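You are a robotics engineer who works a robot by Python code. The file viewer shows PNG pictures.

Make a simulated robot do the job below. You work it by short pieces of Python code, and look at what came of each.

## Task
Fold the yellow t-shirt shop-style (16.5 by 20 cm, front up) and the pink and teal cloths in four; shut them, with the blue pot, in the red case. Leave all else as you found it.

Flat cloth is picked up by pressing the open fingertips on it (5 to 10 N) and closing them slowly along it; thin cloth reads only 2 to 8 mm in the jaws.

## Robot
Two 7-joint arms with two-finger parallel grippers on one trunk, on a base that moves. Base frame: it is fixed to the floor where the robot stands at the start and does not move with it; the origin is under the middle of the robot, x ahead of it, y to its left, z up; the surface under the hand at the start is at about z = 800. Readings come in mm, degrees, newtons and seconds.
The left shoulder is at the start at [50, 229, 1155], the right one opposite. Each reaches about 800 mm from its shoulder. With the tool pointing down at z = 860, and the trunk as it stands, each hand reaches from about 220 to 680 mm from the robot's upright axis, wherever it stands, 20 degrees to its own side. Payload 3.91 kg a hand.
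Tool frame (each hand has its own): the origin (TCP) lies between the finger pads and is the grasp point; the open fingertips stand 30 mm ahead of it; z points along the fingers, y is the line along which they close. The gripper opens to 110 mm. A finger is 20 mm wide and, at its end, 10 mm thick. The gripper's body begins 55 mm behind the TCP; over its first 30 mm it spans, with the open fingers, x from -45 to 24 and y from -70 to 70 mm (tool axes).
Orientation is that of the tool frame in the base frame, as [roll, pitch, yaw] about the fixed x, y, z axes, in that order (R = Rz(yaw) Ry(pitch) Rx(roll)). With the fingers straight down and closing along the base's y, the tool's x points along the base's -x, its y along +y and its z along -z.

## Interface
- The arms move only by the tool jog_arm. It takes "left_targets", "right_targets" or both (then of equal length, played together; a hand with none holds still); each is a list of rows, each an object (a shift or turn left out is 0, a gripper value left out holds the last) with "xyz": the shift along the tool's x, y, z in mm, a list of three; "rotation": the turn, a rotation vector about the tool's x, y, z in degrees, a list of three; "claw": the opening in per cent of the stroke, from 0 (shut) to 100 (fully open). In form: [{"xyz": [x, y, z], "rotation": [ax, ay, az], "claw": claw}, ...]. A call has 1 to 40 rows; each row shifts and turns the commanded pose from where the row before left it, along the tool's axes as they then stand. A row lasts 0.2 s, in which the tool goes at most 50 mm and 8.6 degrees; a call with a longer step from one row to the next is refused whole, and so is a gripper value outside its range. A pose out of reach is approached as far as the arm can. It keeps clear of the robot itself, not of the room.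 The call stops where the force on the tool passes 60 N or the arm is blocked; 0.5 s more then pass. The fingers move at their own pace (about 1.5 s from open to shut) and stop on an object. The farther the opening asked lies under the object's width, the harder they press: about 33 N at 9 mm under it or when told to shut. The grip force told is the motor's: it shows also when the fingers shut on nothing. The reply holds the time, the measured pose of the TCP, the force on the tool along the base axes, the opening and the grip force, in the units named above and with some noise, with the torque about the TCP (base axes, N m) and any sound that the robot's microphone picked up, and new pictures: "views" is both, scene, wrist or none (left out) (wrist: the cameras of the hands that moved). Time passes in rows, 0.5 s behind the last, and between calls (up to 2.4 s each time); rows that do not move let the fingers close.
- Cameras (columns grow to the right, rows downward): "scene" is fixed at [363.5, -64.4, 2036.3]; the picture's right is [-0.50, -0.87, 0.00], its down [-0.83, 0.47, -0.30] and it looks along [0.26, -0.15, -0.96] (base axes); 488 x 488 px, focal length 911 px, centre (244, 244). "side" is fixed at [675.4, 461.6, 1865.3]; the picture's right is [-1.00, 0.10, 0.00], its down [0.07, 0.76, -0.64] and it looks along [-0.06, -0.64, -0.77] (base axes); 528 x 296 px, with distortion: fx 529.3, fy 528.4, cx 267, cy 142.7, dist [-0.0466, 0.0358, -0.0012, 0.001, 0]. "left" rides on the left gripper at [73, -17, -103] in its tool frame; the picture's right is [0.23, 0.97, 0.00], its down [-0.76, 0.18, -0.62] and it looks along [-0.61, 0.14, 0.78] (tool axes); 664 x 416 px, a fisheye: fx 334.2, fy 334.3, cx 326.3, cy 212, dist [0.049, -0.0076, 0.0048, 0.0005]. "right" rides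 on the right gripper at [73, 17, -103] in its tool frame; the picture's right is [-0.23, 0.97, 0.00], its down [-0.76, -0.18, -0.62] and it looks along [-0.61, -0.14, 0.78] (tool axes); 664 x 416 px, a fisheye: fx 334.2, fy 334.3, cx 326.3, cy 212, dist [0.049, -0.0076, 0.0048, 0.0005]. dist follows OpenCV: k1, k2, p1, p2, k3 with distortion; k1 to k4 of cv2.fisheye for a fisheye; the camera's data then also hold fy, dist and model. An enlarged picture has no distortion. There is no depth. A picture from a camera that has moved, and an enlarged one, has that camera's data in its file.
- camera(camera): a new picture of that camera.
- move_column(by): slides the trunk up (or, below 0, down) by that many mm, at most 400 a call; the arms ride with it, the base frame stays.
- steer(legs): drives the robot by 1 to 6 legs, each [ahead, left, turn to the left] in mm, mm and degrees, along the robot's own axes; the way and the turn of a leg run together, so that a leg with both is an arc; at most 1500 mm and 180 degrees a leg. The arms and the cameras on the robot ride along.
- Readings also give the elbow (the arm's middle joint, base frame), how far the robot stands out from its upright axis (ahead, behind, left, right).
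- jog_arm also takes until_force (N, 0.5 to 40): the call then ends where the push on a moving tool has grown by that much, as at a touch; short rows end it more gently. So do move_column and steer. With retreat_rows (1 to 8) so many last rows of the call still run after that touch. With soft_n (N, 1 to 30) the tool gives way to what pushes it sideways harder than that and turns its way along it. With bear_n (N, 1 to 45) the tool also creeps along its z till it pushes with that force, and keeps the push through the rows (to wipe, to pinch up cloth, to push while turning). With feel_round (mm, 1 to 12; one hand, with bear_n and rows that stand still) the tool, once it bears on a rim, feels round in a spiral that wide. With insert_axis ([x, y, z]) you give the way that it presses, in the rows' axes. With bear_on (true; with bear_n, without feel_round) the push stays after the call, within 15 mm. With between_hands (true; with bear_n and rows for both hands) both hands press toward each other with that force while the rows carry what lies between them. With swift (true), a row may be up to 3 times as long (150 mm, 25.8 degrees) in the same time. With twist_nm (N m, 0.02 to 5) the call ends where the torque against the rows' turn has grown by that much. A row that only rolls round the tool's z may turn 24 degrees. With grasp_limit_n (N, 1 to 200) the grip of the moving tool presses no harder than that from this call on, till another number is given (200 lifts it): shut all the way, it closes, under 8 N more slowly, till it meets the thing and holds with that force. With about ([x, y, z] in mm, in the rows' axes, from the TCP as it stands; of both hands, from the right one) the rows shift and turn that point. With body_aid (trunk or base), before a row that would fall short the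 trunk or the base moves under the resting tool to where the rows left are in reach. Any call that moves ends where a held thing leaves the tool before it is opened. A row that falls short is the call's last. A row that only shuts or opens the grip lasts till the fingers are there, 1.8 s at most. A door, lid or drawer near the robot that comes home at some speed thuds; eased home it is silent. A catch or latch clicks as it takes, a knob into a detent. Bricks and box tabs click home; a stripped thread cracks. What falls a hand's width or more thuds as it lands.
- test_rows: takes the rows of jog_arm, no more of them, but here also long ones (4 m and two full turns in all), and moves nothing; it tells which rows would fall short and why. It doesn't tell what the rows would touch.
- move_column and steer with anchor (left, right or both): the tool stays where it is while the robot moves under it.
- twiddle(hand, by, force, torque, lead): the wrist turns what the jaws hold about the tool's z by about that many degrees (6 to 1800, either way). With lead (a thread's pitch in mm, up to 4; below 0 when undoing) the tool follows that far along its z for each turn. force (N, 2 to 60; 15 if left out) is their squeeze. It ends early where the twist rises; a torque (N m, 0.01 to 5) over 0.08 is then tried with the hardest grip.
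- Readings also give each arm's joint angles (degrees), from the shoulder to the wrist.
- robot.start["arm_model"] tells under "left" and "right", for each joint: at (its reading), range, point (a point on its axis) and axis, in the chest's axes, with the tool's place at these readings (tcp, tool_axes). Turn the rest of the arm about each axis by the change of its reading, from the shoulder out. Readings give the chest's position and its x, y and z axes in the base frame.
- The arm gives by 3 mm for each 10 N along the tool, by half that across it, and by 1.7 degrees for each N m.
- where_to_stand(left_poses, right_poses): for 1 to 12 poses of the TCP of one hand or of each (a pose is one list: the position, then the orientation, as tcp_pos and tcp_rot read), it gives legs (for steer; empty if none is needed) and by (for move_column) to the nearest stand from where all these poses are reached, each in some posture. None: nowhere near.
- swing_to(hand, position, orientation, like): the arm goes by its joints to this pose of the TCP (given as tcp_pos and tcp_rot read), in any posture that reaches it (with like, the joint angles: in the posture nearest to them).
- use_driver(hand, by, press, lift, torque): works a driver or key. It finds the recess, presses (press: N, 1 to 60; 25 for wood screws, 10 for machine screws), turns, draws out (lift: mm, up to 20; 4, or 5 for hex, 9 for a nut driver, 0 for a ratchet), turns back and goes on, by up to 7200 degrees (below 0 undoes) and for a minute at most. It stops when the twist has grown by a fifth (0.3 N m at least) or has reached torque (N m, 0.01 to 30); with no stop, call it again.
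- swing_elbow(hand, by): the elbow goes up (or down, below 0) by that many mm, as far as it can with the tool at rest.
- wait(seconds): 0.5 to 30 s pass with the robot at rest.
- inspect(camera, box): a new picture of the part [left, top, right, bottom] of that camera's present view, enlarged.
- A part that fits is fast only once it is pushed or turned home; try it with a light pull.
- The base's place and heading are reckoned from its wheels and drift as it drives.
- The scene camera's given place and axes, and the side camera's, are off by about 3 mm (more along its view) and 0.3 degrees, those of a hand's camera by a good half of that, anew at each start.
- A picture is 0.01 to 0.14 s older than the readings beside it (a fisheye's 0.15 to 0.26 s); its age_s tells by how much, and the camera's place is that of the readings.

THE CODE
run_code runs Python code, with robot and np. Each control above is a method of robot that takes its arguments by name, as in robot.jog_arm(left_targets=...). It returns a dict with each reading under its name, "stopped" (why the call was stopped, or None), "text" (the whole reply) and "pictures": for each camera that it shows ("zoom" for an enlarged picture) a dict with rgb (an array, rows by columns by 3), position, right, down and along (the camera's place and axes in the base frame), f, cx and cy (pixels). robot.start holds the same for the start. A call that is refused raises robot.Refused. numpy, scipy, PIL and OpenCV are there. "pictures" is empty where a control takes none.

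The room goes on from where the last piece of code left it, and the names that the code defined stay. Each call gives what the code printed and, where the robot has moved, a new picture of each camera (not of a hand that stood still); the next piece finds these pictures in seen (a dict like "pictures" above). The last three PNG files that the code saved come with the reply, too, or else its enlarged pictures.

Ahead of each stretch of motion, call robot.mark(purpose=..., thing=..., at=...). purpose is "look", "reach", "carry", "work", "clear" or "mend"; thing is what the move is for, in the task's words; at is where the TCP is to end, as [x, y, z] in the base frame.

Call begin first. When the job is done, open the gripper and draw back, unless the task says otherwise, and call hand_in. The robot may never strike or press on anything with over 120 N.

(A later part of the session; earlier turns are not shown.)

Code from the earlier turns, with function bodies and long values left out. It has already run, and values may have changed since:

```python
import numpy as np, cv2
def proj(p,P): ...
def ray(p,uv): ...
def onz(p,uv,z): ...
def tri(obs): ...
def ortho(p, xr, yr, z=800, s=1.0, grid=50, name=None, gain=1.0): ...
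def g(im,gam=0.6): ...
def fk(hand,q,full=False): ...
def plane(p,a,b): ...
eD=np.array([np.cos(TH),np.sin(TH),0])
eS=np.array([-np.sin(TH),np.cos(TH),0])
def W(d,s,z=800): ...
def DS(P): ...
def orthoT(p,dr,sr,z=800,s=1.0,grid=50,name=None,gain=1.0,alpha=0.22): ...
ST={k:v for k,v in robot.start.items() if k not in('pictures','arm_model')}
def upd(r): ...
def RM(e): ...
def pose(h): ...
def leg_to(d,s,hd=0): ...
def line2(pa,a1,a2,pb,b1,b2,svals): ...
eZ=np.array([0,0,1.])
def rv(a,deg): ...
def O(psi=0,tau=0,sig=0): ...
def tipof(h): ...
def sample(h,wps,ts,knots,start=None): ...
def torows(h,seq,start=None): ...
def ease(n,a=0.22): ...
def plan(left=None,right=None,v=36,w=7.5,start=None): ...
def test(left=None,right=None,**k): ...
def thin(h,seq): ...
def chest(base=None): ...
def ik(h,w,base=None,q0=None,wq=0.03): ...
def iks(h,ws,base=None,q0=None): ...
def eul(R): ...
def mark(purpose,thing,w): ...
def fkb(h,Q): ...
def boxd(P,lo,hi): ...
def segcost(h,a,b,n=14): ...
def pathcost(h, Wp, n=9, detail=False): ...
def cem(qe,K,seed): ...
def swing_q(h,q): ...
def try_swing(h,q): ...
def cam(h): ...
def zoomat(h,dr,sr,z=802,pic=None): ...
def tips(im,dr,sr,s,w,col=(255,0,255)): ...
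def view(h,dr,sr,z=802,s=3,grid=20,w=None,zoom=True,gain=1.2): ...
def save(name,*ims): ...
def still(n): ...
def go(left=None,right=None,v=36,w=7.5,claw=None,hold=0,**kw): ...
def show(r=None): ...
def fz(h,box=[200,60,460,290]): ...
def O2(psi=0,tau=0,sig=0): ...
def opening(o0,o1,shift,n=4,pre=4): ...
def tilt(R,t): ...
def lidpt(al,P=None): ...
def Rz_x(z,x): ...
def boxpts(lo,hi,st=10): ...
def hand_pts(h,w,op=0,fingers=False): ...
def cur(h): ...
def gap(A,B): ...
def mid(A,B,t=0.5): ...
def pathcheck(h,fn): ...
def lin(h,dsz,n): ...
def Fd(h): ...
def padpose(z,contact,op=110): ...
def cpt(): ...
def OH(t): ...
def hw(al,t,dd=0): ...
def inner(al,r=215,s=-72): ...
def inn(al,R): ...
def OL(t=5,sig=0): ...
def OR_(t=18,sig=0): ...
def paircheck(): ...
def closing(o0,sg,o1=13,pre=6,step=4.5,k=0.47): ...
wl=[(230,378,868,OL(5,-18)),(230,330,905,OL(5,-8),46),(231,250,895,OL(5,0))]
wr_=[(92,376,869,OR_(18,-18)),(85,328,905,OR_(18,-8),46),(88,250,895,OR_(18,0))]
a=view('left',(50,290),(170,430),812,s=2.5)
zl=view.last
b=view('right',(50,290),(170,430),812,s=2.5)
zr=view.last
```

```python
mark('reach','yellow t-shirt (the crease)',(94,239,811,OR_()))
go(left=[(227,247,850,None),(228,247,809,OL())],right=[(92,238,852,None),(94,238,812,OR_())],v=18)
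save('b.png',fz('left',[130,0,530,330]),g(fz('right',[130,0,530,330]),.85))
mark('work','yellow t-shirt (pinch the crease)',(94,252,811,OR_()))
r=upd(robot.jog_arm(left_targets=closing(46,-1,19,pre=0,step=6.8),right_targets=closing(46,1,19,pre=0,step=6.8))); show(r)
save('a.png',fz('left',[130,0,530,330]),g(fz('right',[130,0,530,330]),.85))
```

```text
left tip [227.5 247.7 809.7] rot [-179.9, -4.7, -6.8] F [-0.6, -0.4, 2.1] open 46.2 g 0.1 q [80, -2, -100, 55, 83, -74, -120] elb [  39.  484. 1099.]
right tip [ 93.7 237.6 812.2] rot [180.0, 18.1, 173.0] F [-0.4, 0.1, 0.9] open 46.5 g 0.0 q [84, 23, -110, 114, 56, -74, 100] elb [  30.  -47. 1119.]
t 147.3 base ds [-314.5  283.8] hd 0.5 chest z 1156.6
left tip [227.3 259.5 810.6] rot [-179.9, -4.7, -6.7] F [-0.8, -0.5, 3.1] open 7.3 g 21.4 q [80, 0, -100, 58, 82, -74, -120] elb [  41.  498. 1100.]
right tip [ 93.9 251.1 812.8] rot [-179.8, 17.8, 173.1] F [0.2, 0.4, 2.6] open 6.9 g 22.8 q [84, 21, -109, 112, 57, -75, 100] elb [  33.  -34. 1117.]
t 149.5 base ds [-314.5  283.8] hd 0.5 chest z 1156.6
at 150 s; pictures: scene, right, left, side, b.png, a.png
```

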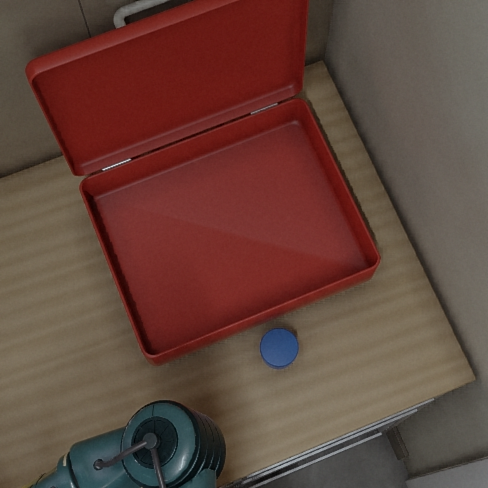

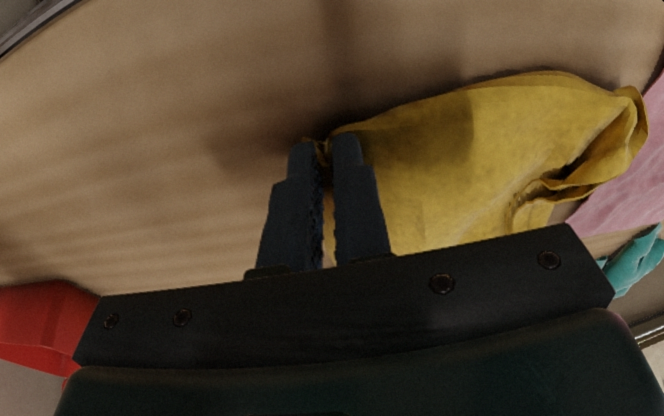

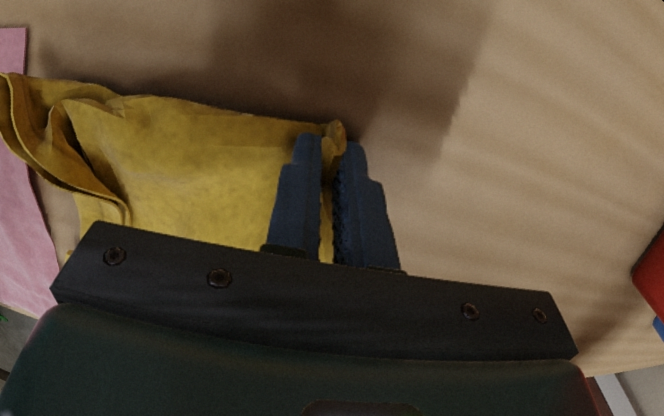

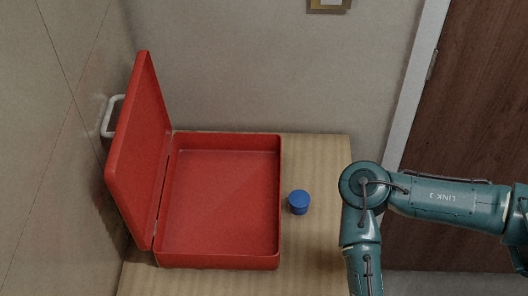

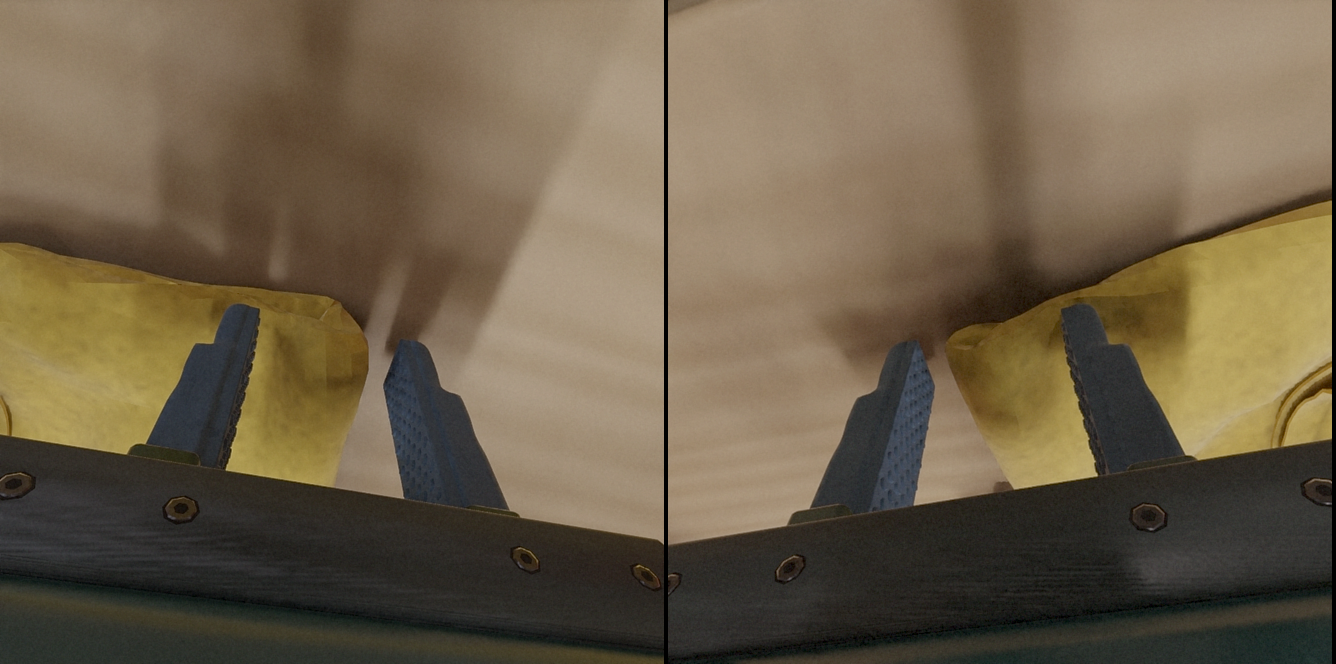

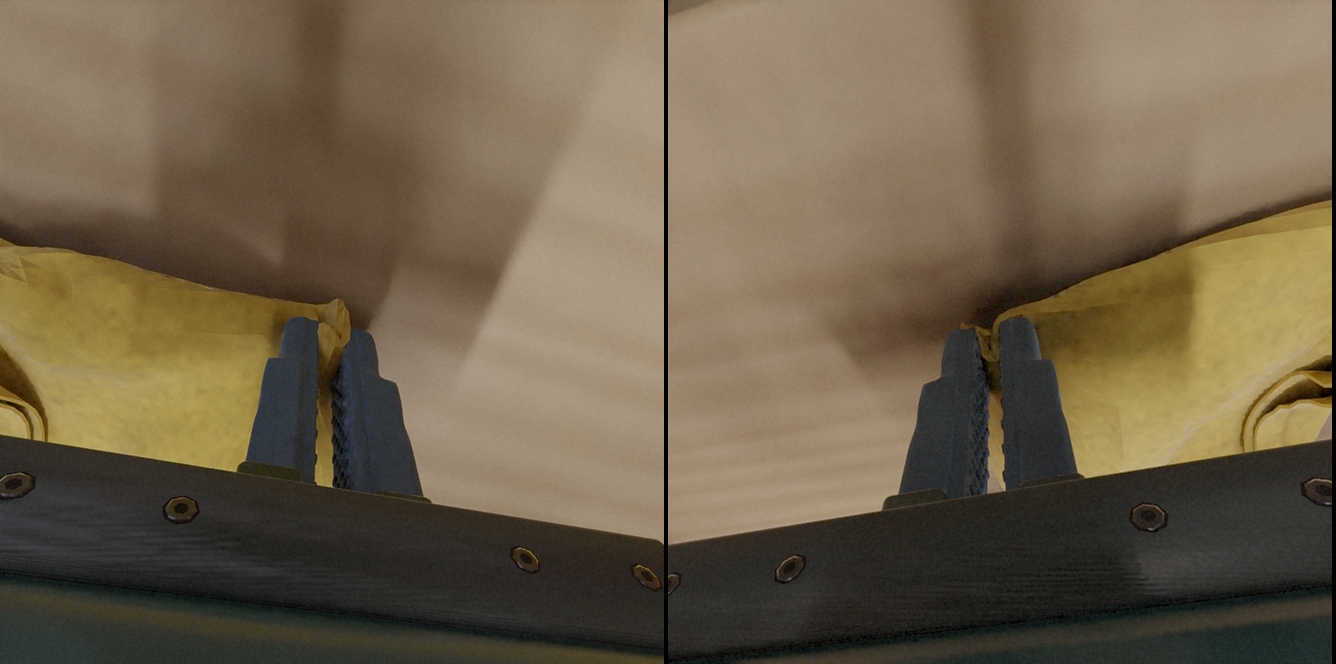

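```python
show()
cs=view('scene',(150,480),(-400,0),872,s=2.2,gain=1.5); save('a.png',cs)
def pair(d,s,z,phi,tau=0,tL=5,tR=18,h=66.5,oL=None,oR=None,dz=0):
    u=np.cos(np.radians(phi))*eD+np.sin(np.radians(phi))*eS; M=rv(u,-tau)@rv(eZ,phi)
    c,sn=np.cos(np.radians(phi)),np.sin(np.radians(phi))
    return (d+h*c,s+h*sn,z+dz,M@O(-180,tL),oL),(d-h*c,s-h*sn,z-dz,M@O(0,tR),oR)
def LR(ps): return dict(left=[p[0] for p in ps],right=[p[1] for p in ps])
lift=[pair(162,290,885,3,0),pair(175,290,990,20,0,3,16),pair(190,235,1070,60,10,-3,11),pair(200,165,1095,102,22,-9,5)]
test(**LR(lift)); print(paircheck().min(0))
B=(-312,120,-12)
lay=[pair(405,-122,1085,90,42,-9,5),pair(405,-122,985,90,40,-9,5),pair(320,-122,905,90,28,-9,5),pair(232,-122,825,90,15,-9,5)]
iks('left',[p[0] for p in lay],base=B,q0=np.array([85,10,-95,55,80,-70,-30.])); iks('right',[p[1] for p in lay],base=B,q0=np.array([85,25,-92,60,80,-70,-40.]))
```

```text
left tip [227.3 259.5 810.6] rot [-179.9, -4.7, -6.7] F [-0.8, -0.5, 3.1] open 7.3 g 21.4 q [80, 0, -100, 58, 82, -74, -120] elb [  41.  498. 1100.]
right tip [ 93.9 251.1 812.8] rot [-179.8, 17.8, 173.1] F [0.2, 0.4, 2.6] open 6.9 g 22.8 q [84, 21, -109, 112, 57, -75, 100] elb [  33.  -34. 1117.]
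t 149.5 base ds [-314.5  283.8] hd 0.5 chest z 1156.6
21 rows: every row is in reach
[ 54. 227. 226.  13. 420.]
left [ 405.  -56. 1085.] err 0.0 [101, -10, -95, 30, 73, -63, -36] elb [  60.  201. 1212.]
left [405. -56. 985.] err 0.0 [92, -9, -99, 32, 69, -57, -31] elb [  67.  205. 1164.]
left [320. -56. 905.] err 0.0 [87, -1, -98, 53, 69, -63, -18] elb [  81.  244. 1138.]
left [232. -56. 825.] err 0.0 [80, 1, -98, 63, 72, -66, -12] elb [  80.  257. 1100.]
right [ 405. -188. 1085.] err 0.0 [97, 18, -83, 42, 84, -59, -79] elb [ -34. -251. 1193.]
right [ 405. -188.  985.] err 0.0 [88, 18, -85, 43, 82, -51, -78] elb [ -33. -254. 1148.]
right [ 320. -188.  905.] err 0.0 [84, 29, -90, 64, 80, -57, -66] elb [ -67. -304. 1126.]
right [ 232. -188.  825.] err 0.0 [79, 36, -94, 75, 81, -62, -61] elb [ -92. -328. 1103.]
at 150 s; pictures: scene, side, a.png
```

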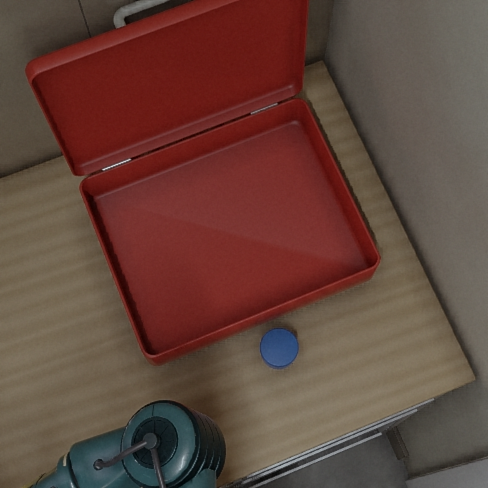

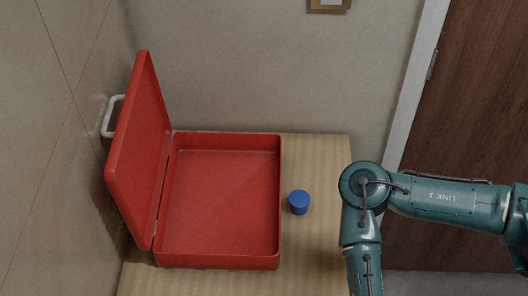

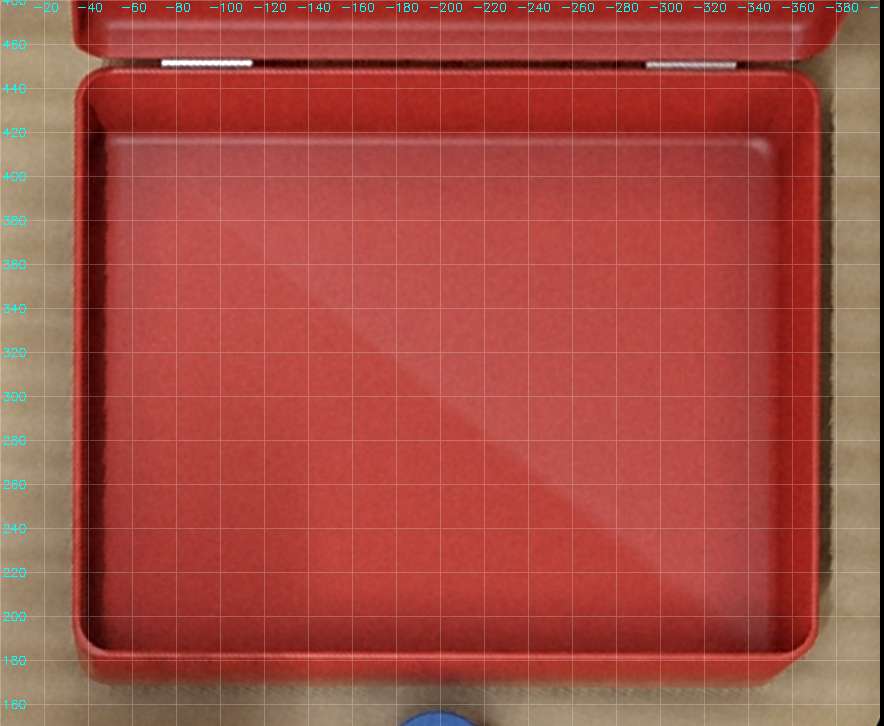

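```python
mark('carry','yellow t-shirt (into the red case)',lay[-1][1])
go(**LR(lift),v=24,w=6,hold=2)
z1=robot.inspect(camera='scene',box=[0,290,200,488])['pictures']['zoom']
z2=robot.inspect(camera='side',box=[190,180,400,296])['pictures']['zoom']
save('a.png',g(z1['rgb'],.7),cv2.resize(g(z2['rgb'],.8),None,fx=1.65,fy=1.65))
```

```text
left tip [ 185.8  231.1 1093.6] rot [157.5, 8.4, 91.3] F [-0.1, -0.9, -0.2] open 6.9 g 19.8 q [110, 8, -89, 87, 88, -86, 0] elb [  26.  538. 1264.]
right tip [ 214.7   99.4 1093.6] rot [-157.8, 4.8, -83.2] F [-0.9, 1.2, 0.0] open 5.9 g 20.4 q [104, 48, -83, 100, 92, -85, -49] elb [ -46. -160. 1213.]
t 155.8 base ds [-314.5  283.8] hd 0.5 chest z 1157.0
at 156 s; pictures: scene, right, left, side, a.png
```

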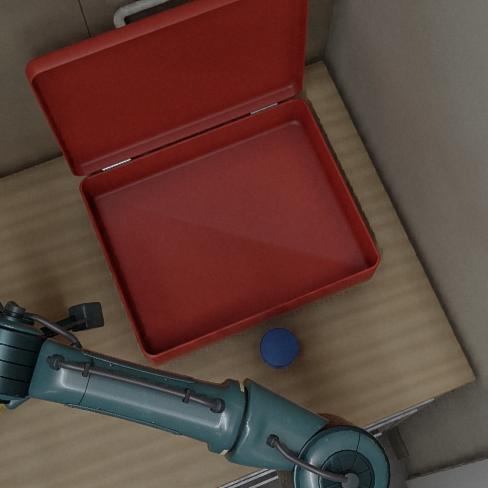

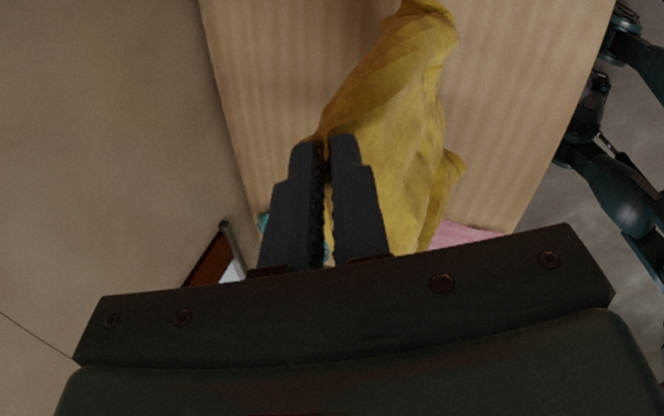

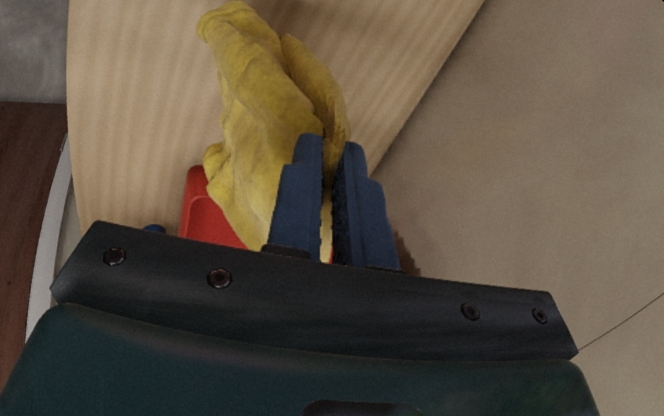

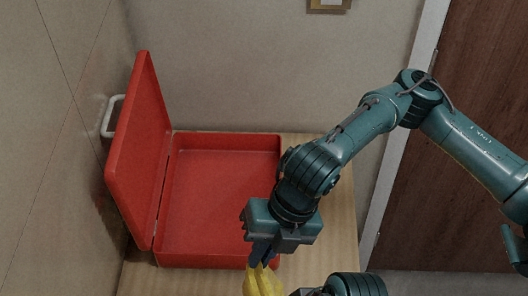

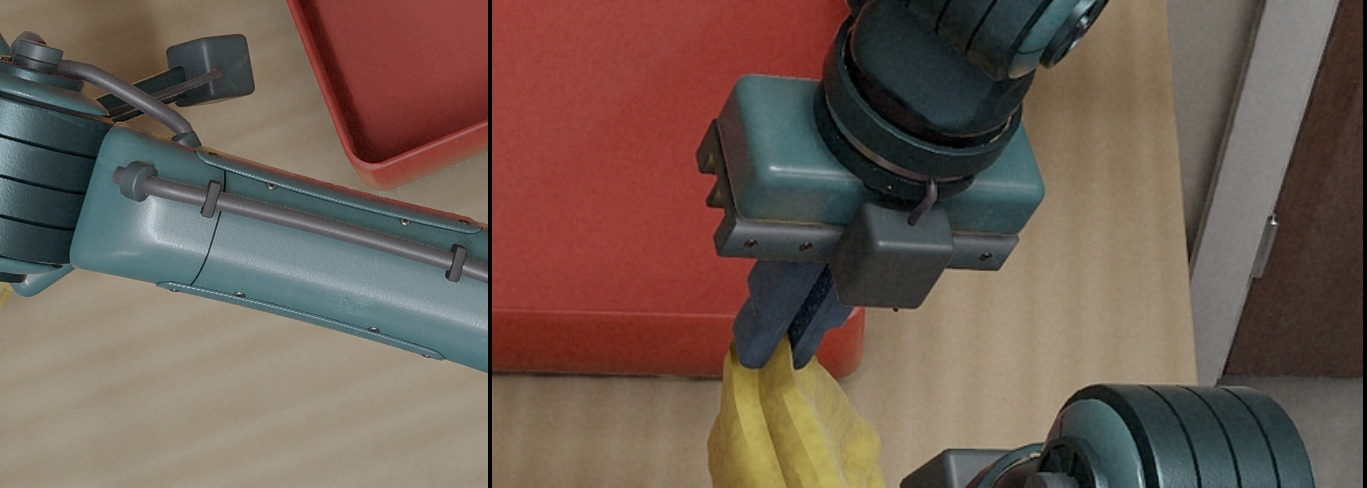

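```python
p1=[pair(370,190,1090,102,38,-9,5)]
r=test(**LR(p1),v=24)
go(**LR(p1),v=24,w=6)
def relbase(P):
    b=ST['robot x, y, heading']; a=np.radians(b[2]); v=np.array(P[:2])-np.array(b[:2]); return np.array([np.cos(a)*v[0]+np.sin(a)*v[1],-np.sin(a)*v[0]+np.cos(a)*v[1]])
def after(P,B):
    v=relbase(P); a=np.radians(B[2]); return np.round([B[0]+np.cos(a)*v[0]-np.sin(a)*v[1],B[1]+np.sin(a)*v[0]+np.cos(a)*v[1]])
print('elbow after',after(ST['right_elbow'],B),'R',after(W(*tipof('right')),B),'L',after(W(*tipof('left')),B))
if after(ST['right_elbow'],B)[1]>-345:
    r=upd(robot.steer(legs=[leg_to(*B)])); show(r)
    z1=robot.inspect(camera='side',box=[130,130,330,296])['pictures']['zoom']
    save('a.png',cv2.resize(g(z1['rgb'],.8),None,fx=2.2,fy=2.2))
```

```text
9 rows: every row is in reach
left tip [ 355.6  255.9 1089.9] rot [141.8, 7.2, 89.5] F [-0.2, -0.6, 0.0] open 6.6 g 18.6 q [106, 0, -97, 57, 75, -71, -20] elb [  34.  499. 1239.]
right tip [ 383.8  125.1 1090.3] rot [-142.2, 3.9, -81.7] F [-0.6, 0.5, -0.1] open 5.9 g 20.0 q [99, 31, -85, 68, 82, -66, -65] elb [  12.  -85. 1201.]
t 159.9 base ds [-314.5  283.8] hd 0.5 chest z 1156.2
elbow after [ -73. -311.] R [ 335. -186.] L [336. -52.]
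left tip [ 336.   -51.3 1090.1] rot [141.8, 7.3, 77.1] F [-0.5, -0.5, -0.2] open 6.6 g 19.3 q [106, 0, -97, 57, 75, -71, -20] elb [  74.  255. 1239.]
right tip [ 335.1 -184.8 1089.9] rot [-142.2, 3.9, -94.0] F [-0.4, 0.7, -0.3] open 5.3 g 33.2 q [99, 31, -85, 68, 82, -66, -65] elb [ -74. -310. 1201.]
t 162.1 base ds [-311.4  120.4] hd -12.1 chest z 1156.2
at 162 s; pictures: scene, right, left, side, a.png
```

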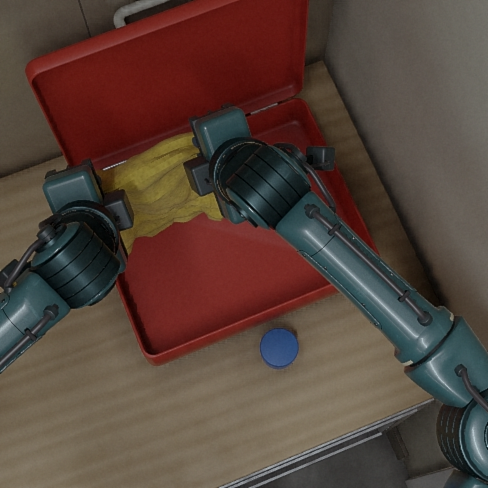

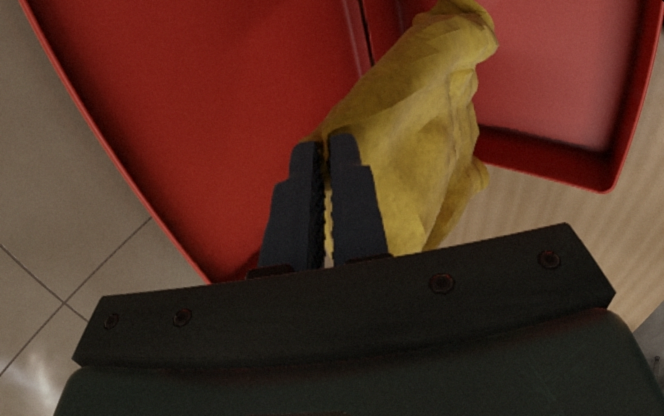

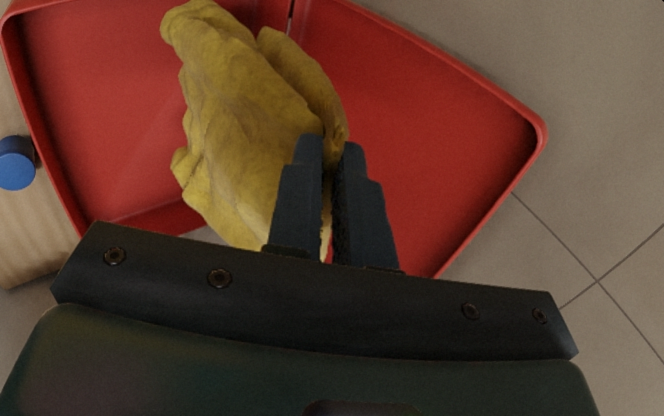

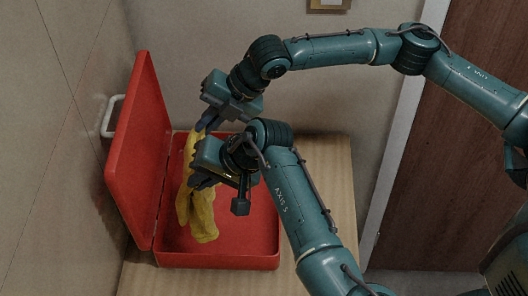

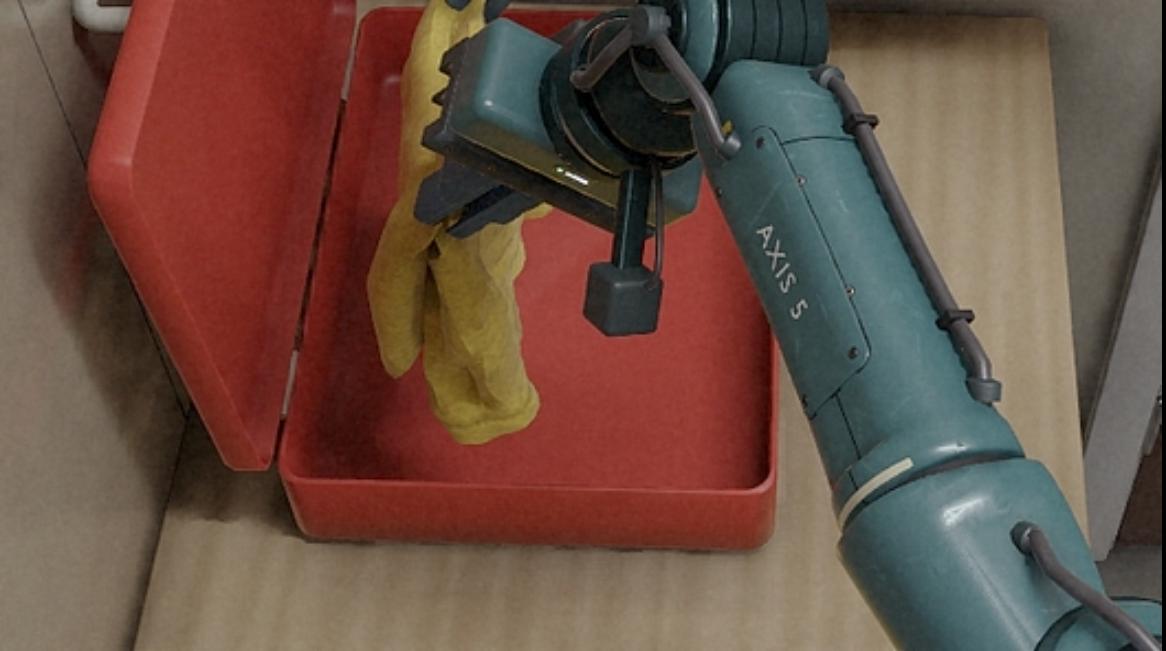

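```python
pl=cam('left'); pr=cam('right'); ps=cam('scene')
for n,a,b in (('hem corner',(538/2.2,405/2.2),(163,25)),('hem bottom',(475/2.2,443/2.2),(200,1)),('neck bottom',(398/2.2,378/2.2),(266,28))):
    X,res=tri([(z1,a),(pl,b)]); print(n,DS(X).round(0),res)
X,res=tri([(pr,(497,47)),(pl,(174,160))]); print('hem right corner',DS(X).round(0),res)
z2=robot.inspect(camera='scene',box=[90,120,250,280])['pictures']['zoom']
save('a.png',g(z2['rgb'],.7),orthoT(z2,(250,450),(-230,-10),905,2.4,20,None,1.5))
save('b.png',fz('left',[130,0,400,270]),fz('right',[280,0,550,270]))
```

```text
hem corner [299. -35. 955.] [1.5 1.5]
hem bottom [333. -30. 924.] [1.2 1.2]
neck bottom [370. -41. 965.] [2. 2.]
hem right corner [ 302. -182.  916.] [5.2 5.2]
at 163 s; pictures: a.png, b.png
```

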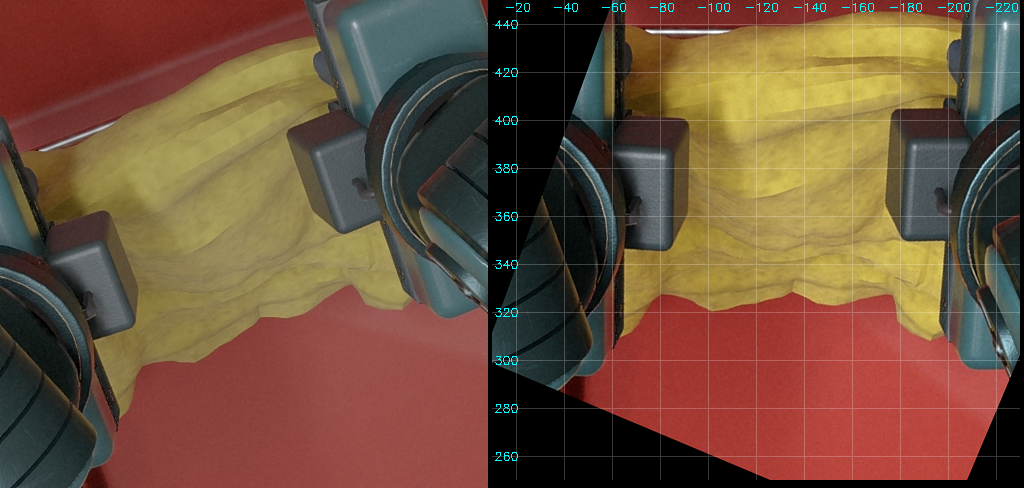

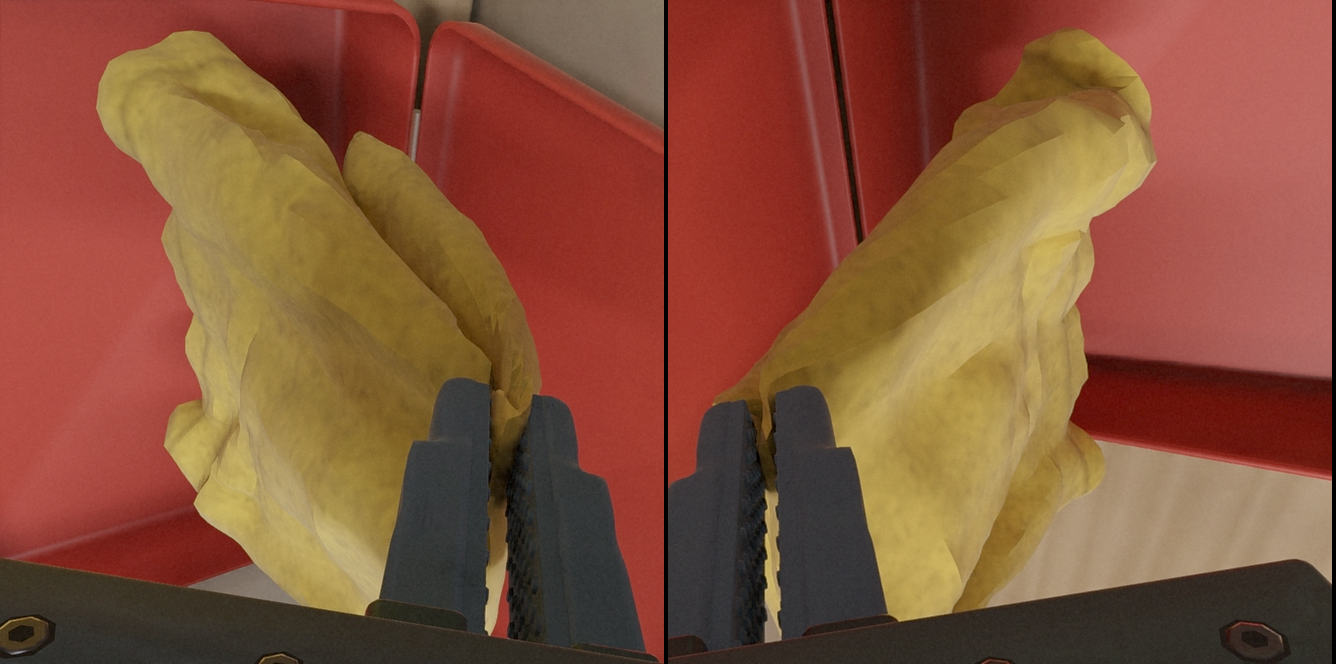

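```python
lay=[pair(385,-136,1050,90,42,-9,5),pair(396,-138,980,90,42,-9,5),pair(335,-138,918,90,34,-9,5),pair(275,-138,862,90,25,-9,5),pair(236,-138,830,90,16,-9,5)]
r=test(**LR(lay),v=18)
def casegap(C):
    walls=[((180,-372,800),(184,-35,872)),((446,-372,800),(450,-35,872)),((180,-38,800),(450,-34,872)),((180,-373,800),(450,-369,872)),((452,-372,872),(530,-34,1145))]
    return [boxd(C,a,b).min() for a,b in walls]
def caseclear():
    out=[]
    for h in plan.seqs:
        for p,R,o in plan.seqs[h]:
            out.append(casegap(hand_pts(h,(*DS(p+30*R[:,2]),R),o or ST[h+'_opening'],True)))
    return np.round(np.min(out,0))
print(caseclear(),paircheck().min(0))
if 'every row' in r['text']:
    mark('carry','yellow t-shirt (lay it in the red case)',lay[-1][1])
    go(**LR(lay),v=18)
    save('a.png',view('scene',(170,470),(-300,-20),820,s=2.2,gain=1.5),cv2.resize(g(robot.inspect(camera='side',box=[130,130,330,296])['pictures']['zoom']['rgb'],.8),None,fx=1.7,fy=1.7))
```

```text
25 rows: every row is in reach
[ 17. 103.  15.  81.  44.] [ 59.   0.  34.  24. 131.]
left tip [236.1 -71.6 830.1] rot [163.5, 8.5, 80.4] F [-0.1, -0.7, 0.6] open 6.6 g 19.0 q [82, -3, -102, 59, 74, -64, -12] elb [  78.  237. 1110.]
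right tip [ 235.5 -204.3  830.4] rot [-164.1, 4.9, -95.8] F [-0.2, 0.2, 0.1] open 5.3 g 33.5 q [79, 37, -93, 74, 82, -62, -64] elb [ -96. -334. 1105.]
t 169.4 base ds [-311.5  120.1] hd -12.1 chest z 1155.9
at 170 s; pictures: scene, right, left, side, a.png
```

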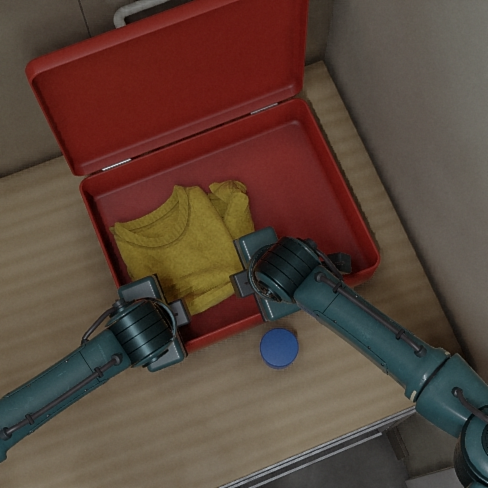

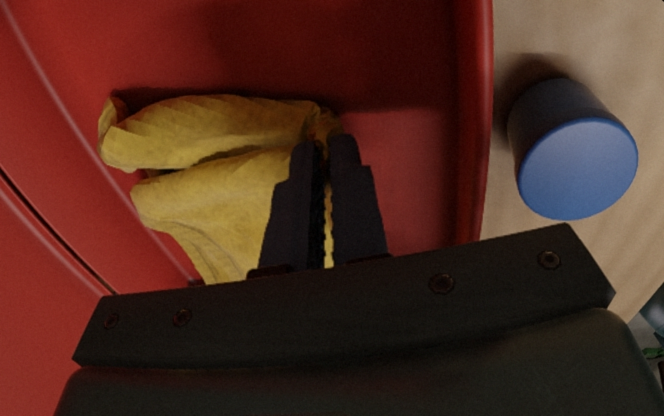

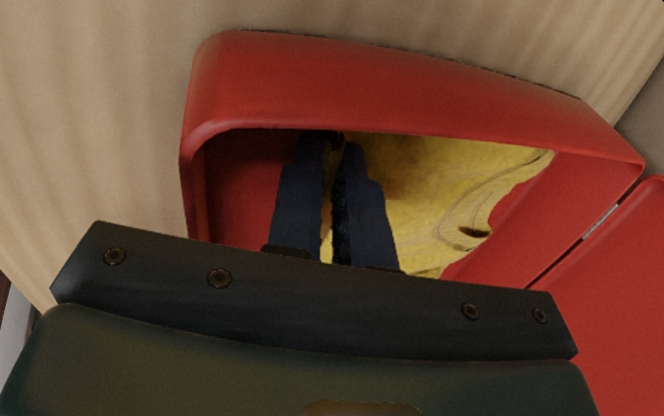

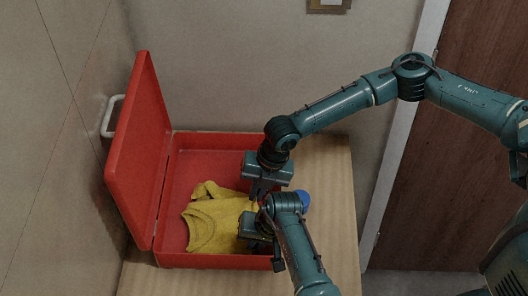

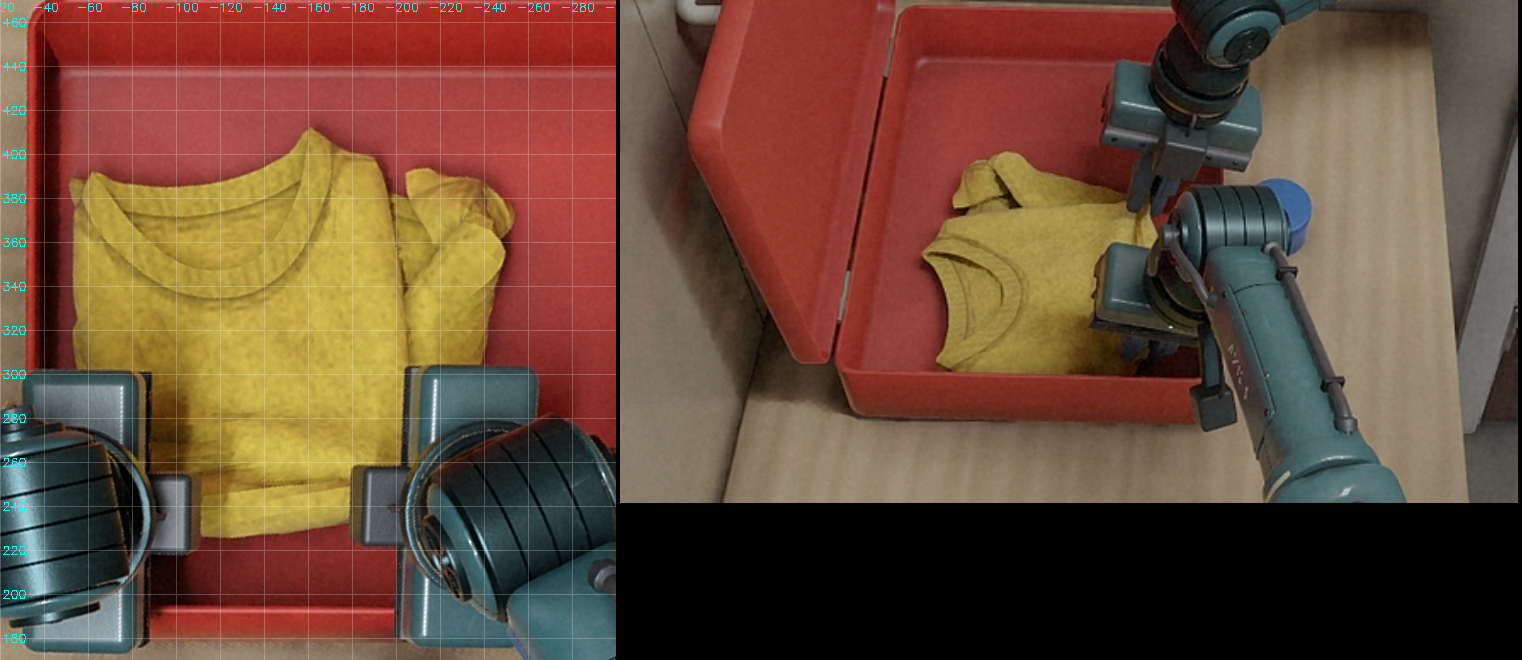

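```python
mark('clear','yellow t-shirt (let go in the case)',(228,-204,900,lay[-1][1][3]))
go(**LR([pair(232,-138,824,90,16,-9,5)]),v=8)
r=upd(robot.jog_arm(left_targets=[{'claw':26/1.1}],right_targets=[{'claw':26/1.1}]))
a=pair(222,-138,868,90,16,-9,5); b=pair(215,-138,925,90,16,-9,5)
wl=[a[0],b[0],(215,30,990,O2(-70,12))]; wr_=[a[1],b[1],(235,-275,950,O(90,25,0),50)]
r=test(left=wl,right=wr_,v=28); print(caseclear())
iks('right',[wr_[-1]],q0=np.array(ST['right_joint angles']))
```

```text
left tip [232.1 -71.8 824.3] rot [164.0, 8.8, 80.5] F [0.1, -0.8, 1.3] open 6.6 g 19.2 q [82, -2, -102, 59, 74, -63, -12] elb [  77.  238. 1107.]
right tip [ 232.3 -204.6  823.9] rot [-164.1, 4.9, -95.8] F [-0.2, 0.7, 0.9] open 5.3 g 33.1 q [78, 38, -94, 75, 81, -61, -63] elb [ -99. -336. 1103.]
t 170.6 base ds [-311.5  120.1] hd -12.1 chest z 1156.0
10 rows: every row is in reach
[  8. 184.  14.  81. 183.]
right [ 235 -275  950] err 0.0 [89, 49, -90, 84, 79, -67, -65] elb [-142. -375. 1152.]
at 171 s; pictures: scene, right, left, side
```

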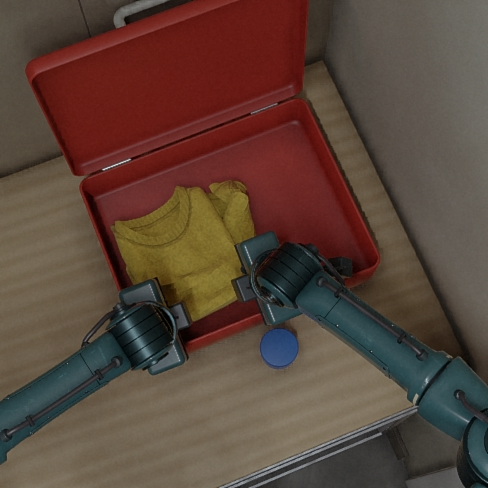

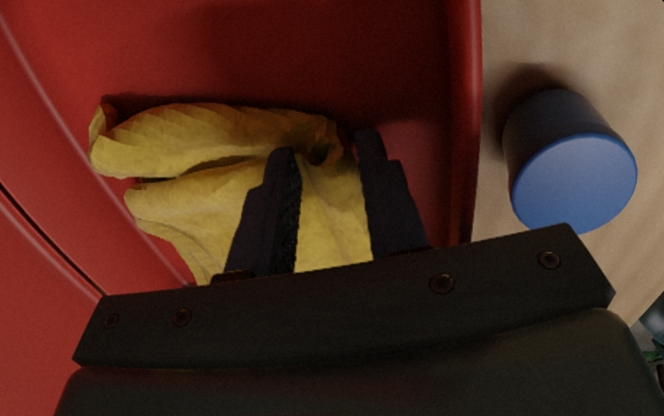

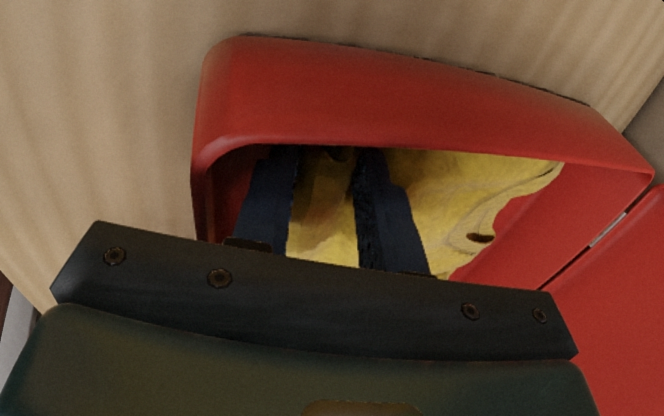

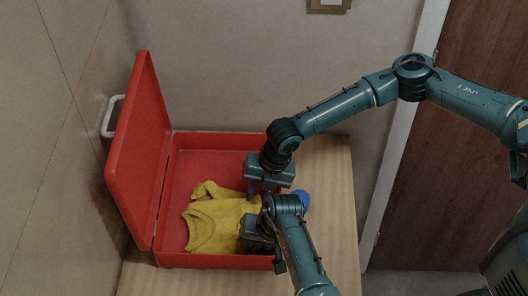

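```python
a=pair(226,-138,868,90,16,-9,5); b=pair(228,-138,925,90,16,-9,5)
wl=[a[0],b[0],(215,35,990,O2(-75,5))]; wr_=[a[1],b[1],(315,-272,945,O(90,24,0),50)]
r=test(left=wl,right=wr_,v=28); print(caseclear())
iks('right',[wr_[-1]],q0=np.array(ST['right_joint angles']))
if 'every row' in r['text']:
    mark('clear','yellow t-shirt (hands out of the case)',wr_[-1])
    go(left=wl,right=wr_,v=28)
    A=view('scene',(190,440),(-280,-30),818,s=2.6,gain=1.5)
    Bv=view('left',(190,440),(-280,-30),818,s=2.6); zl=view.last
    save('a.png',A,Bv)
    zr=zoomat('right',(190,440),(-280,-30),818)
    save('b.png',g(zl['rgb'],.85),g(zr['rgb'],.8))
    save('c.png',cv2.resize(g(robot.inspect(camera='side',box=[155,165,275,275])['pictures']['zoom']['rgb'],.8),None,fx=2,fy=2))
```

```text
11 rows: every row is in reach
[  8. 131.  13.  80. 103.]
right [ 315 -272  945] err 0.0 [89, 32, -89, 56, 84, -66, -77] elb [ -72. -314. 1150.]
left tip [215.   35.3 990.3] rot [179.9, 5.1, 98.0] F [-0.1, -0.4, 0.3] open 25.7 g 0.1 q [96, 15, -90, 74, 96, -88, -4] elb [  95.  331. 1190.]
right tip [ 314.9 -270.9  944.8] rot [-156.4, 0.2, -96.9] F [-0.5, 0.4, 0.2] open 50.5 g 0.1 q [88, 32, -88, 55, 83, -67, -77] elb [ -70. -313. 1148.]
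t 174.2 base ds [-311.5  120.1] hd -12.1 chest z 1156.3
at 174 s; pictures: scene, right, left, side, a.png, b.png, c.png
```

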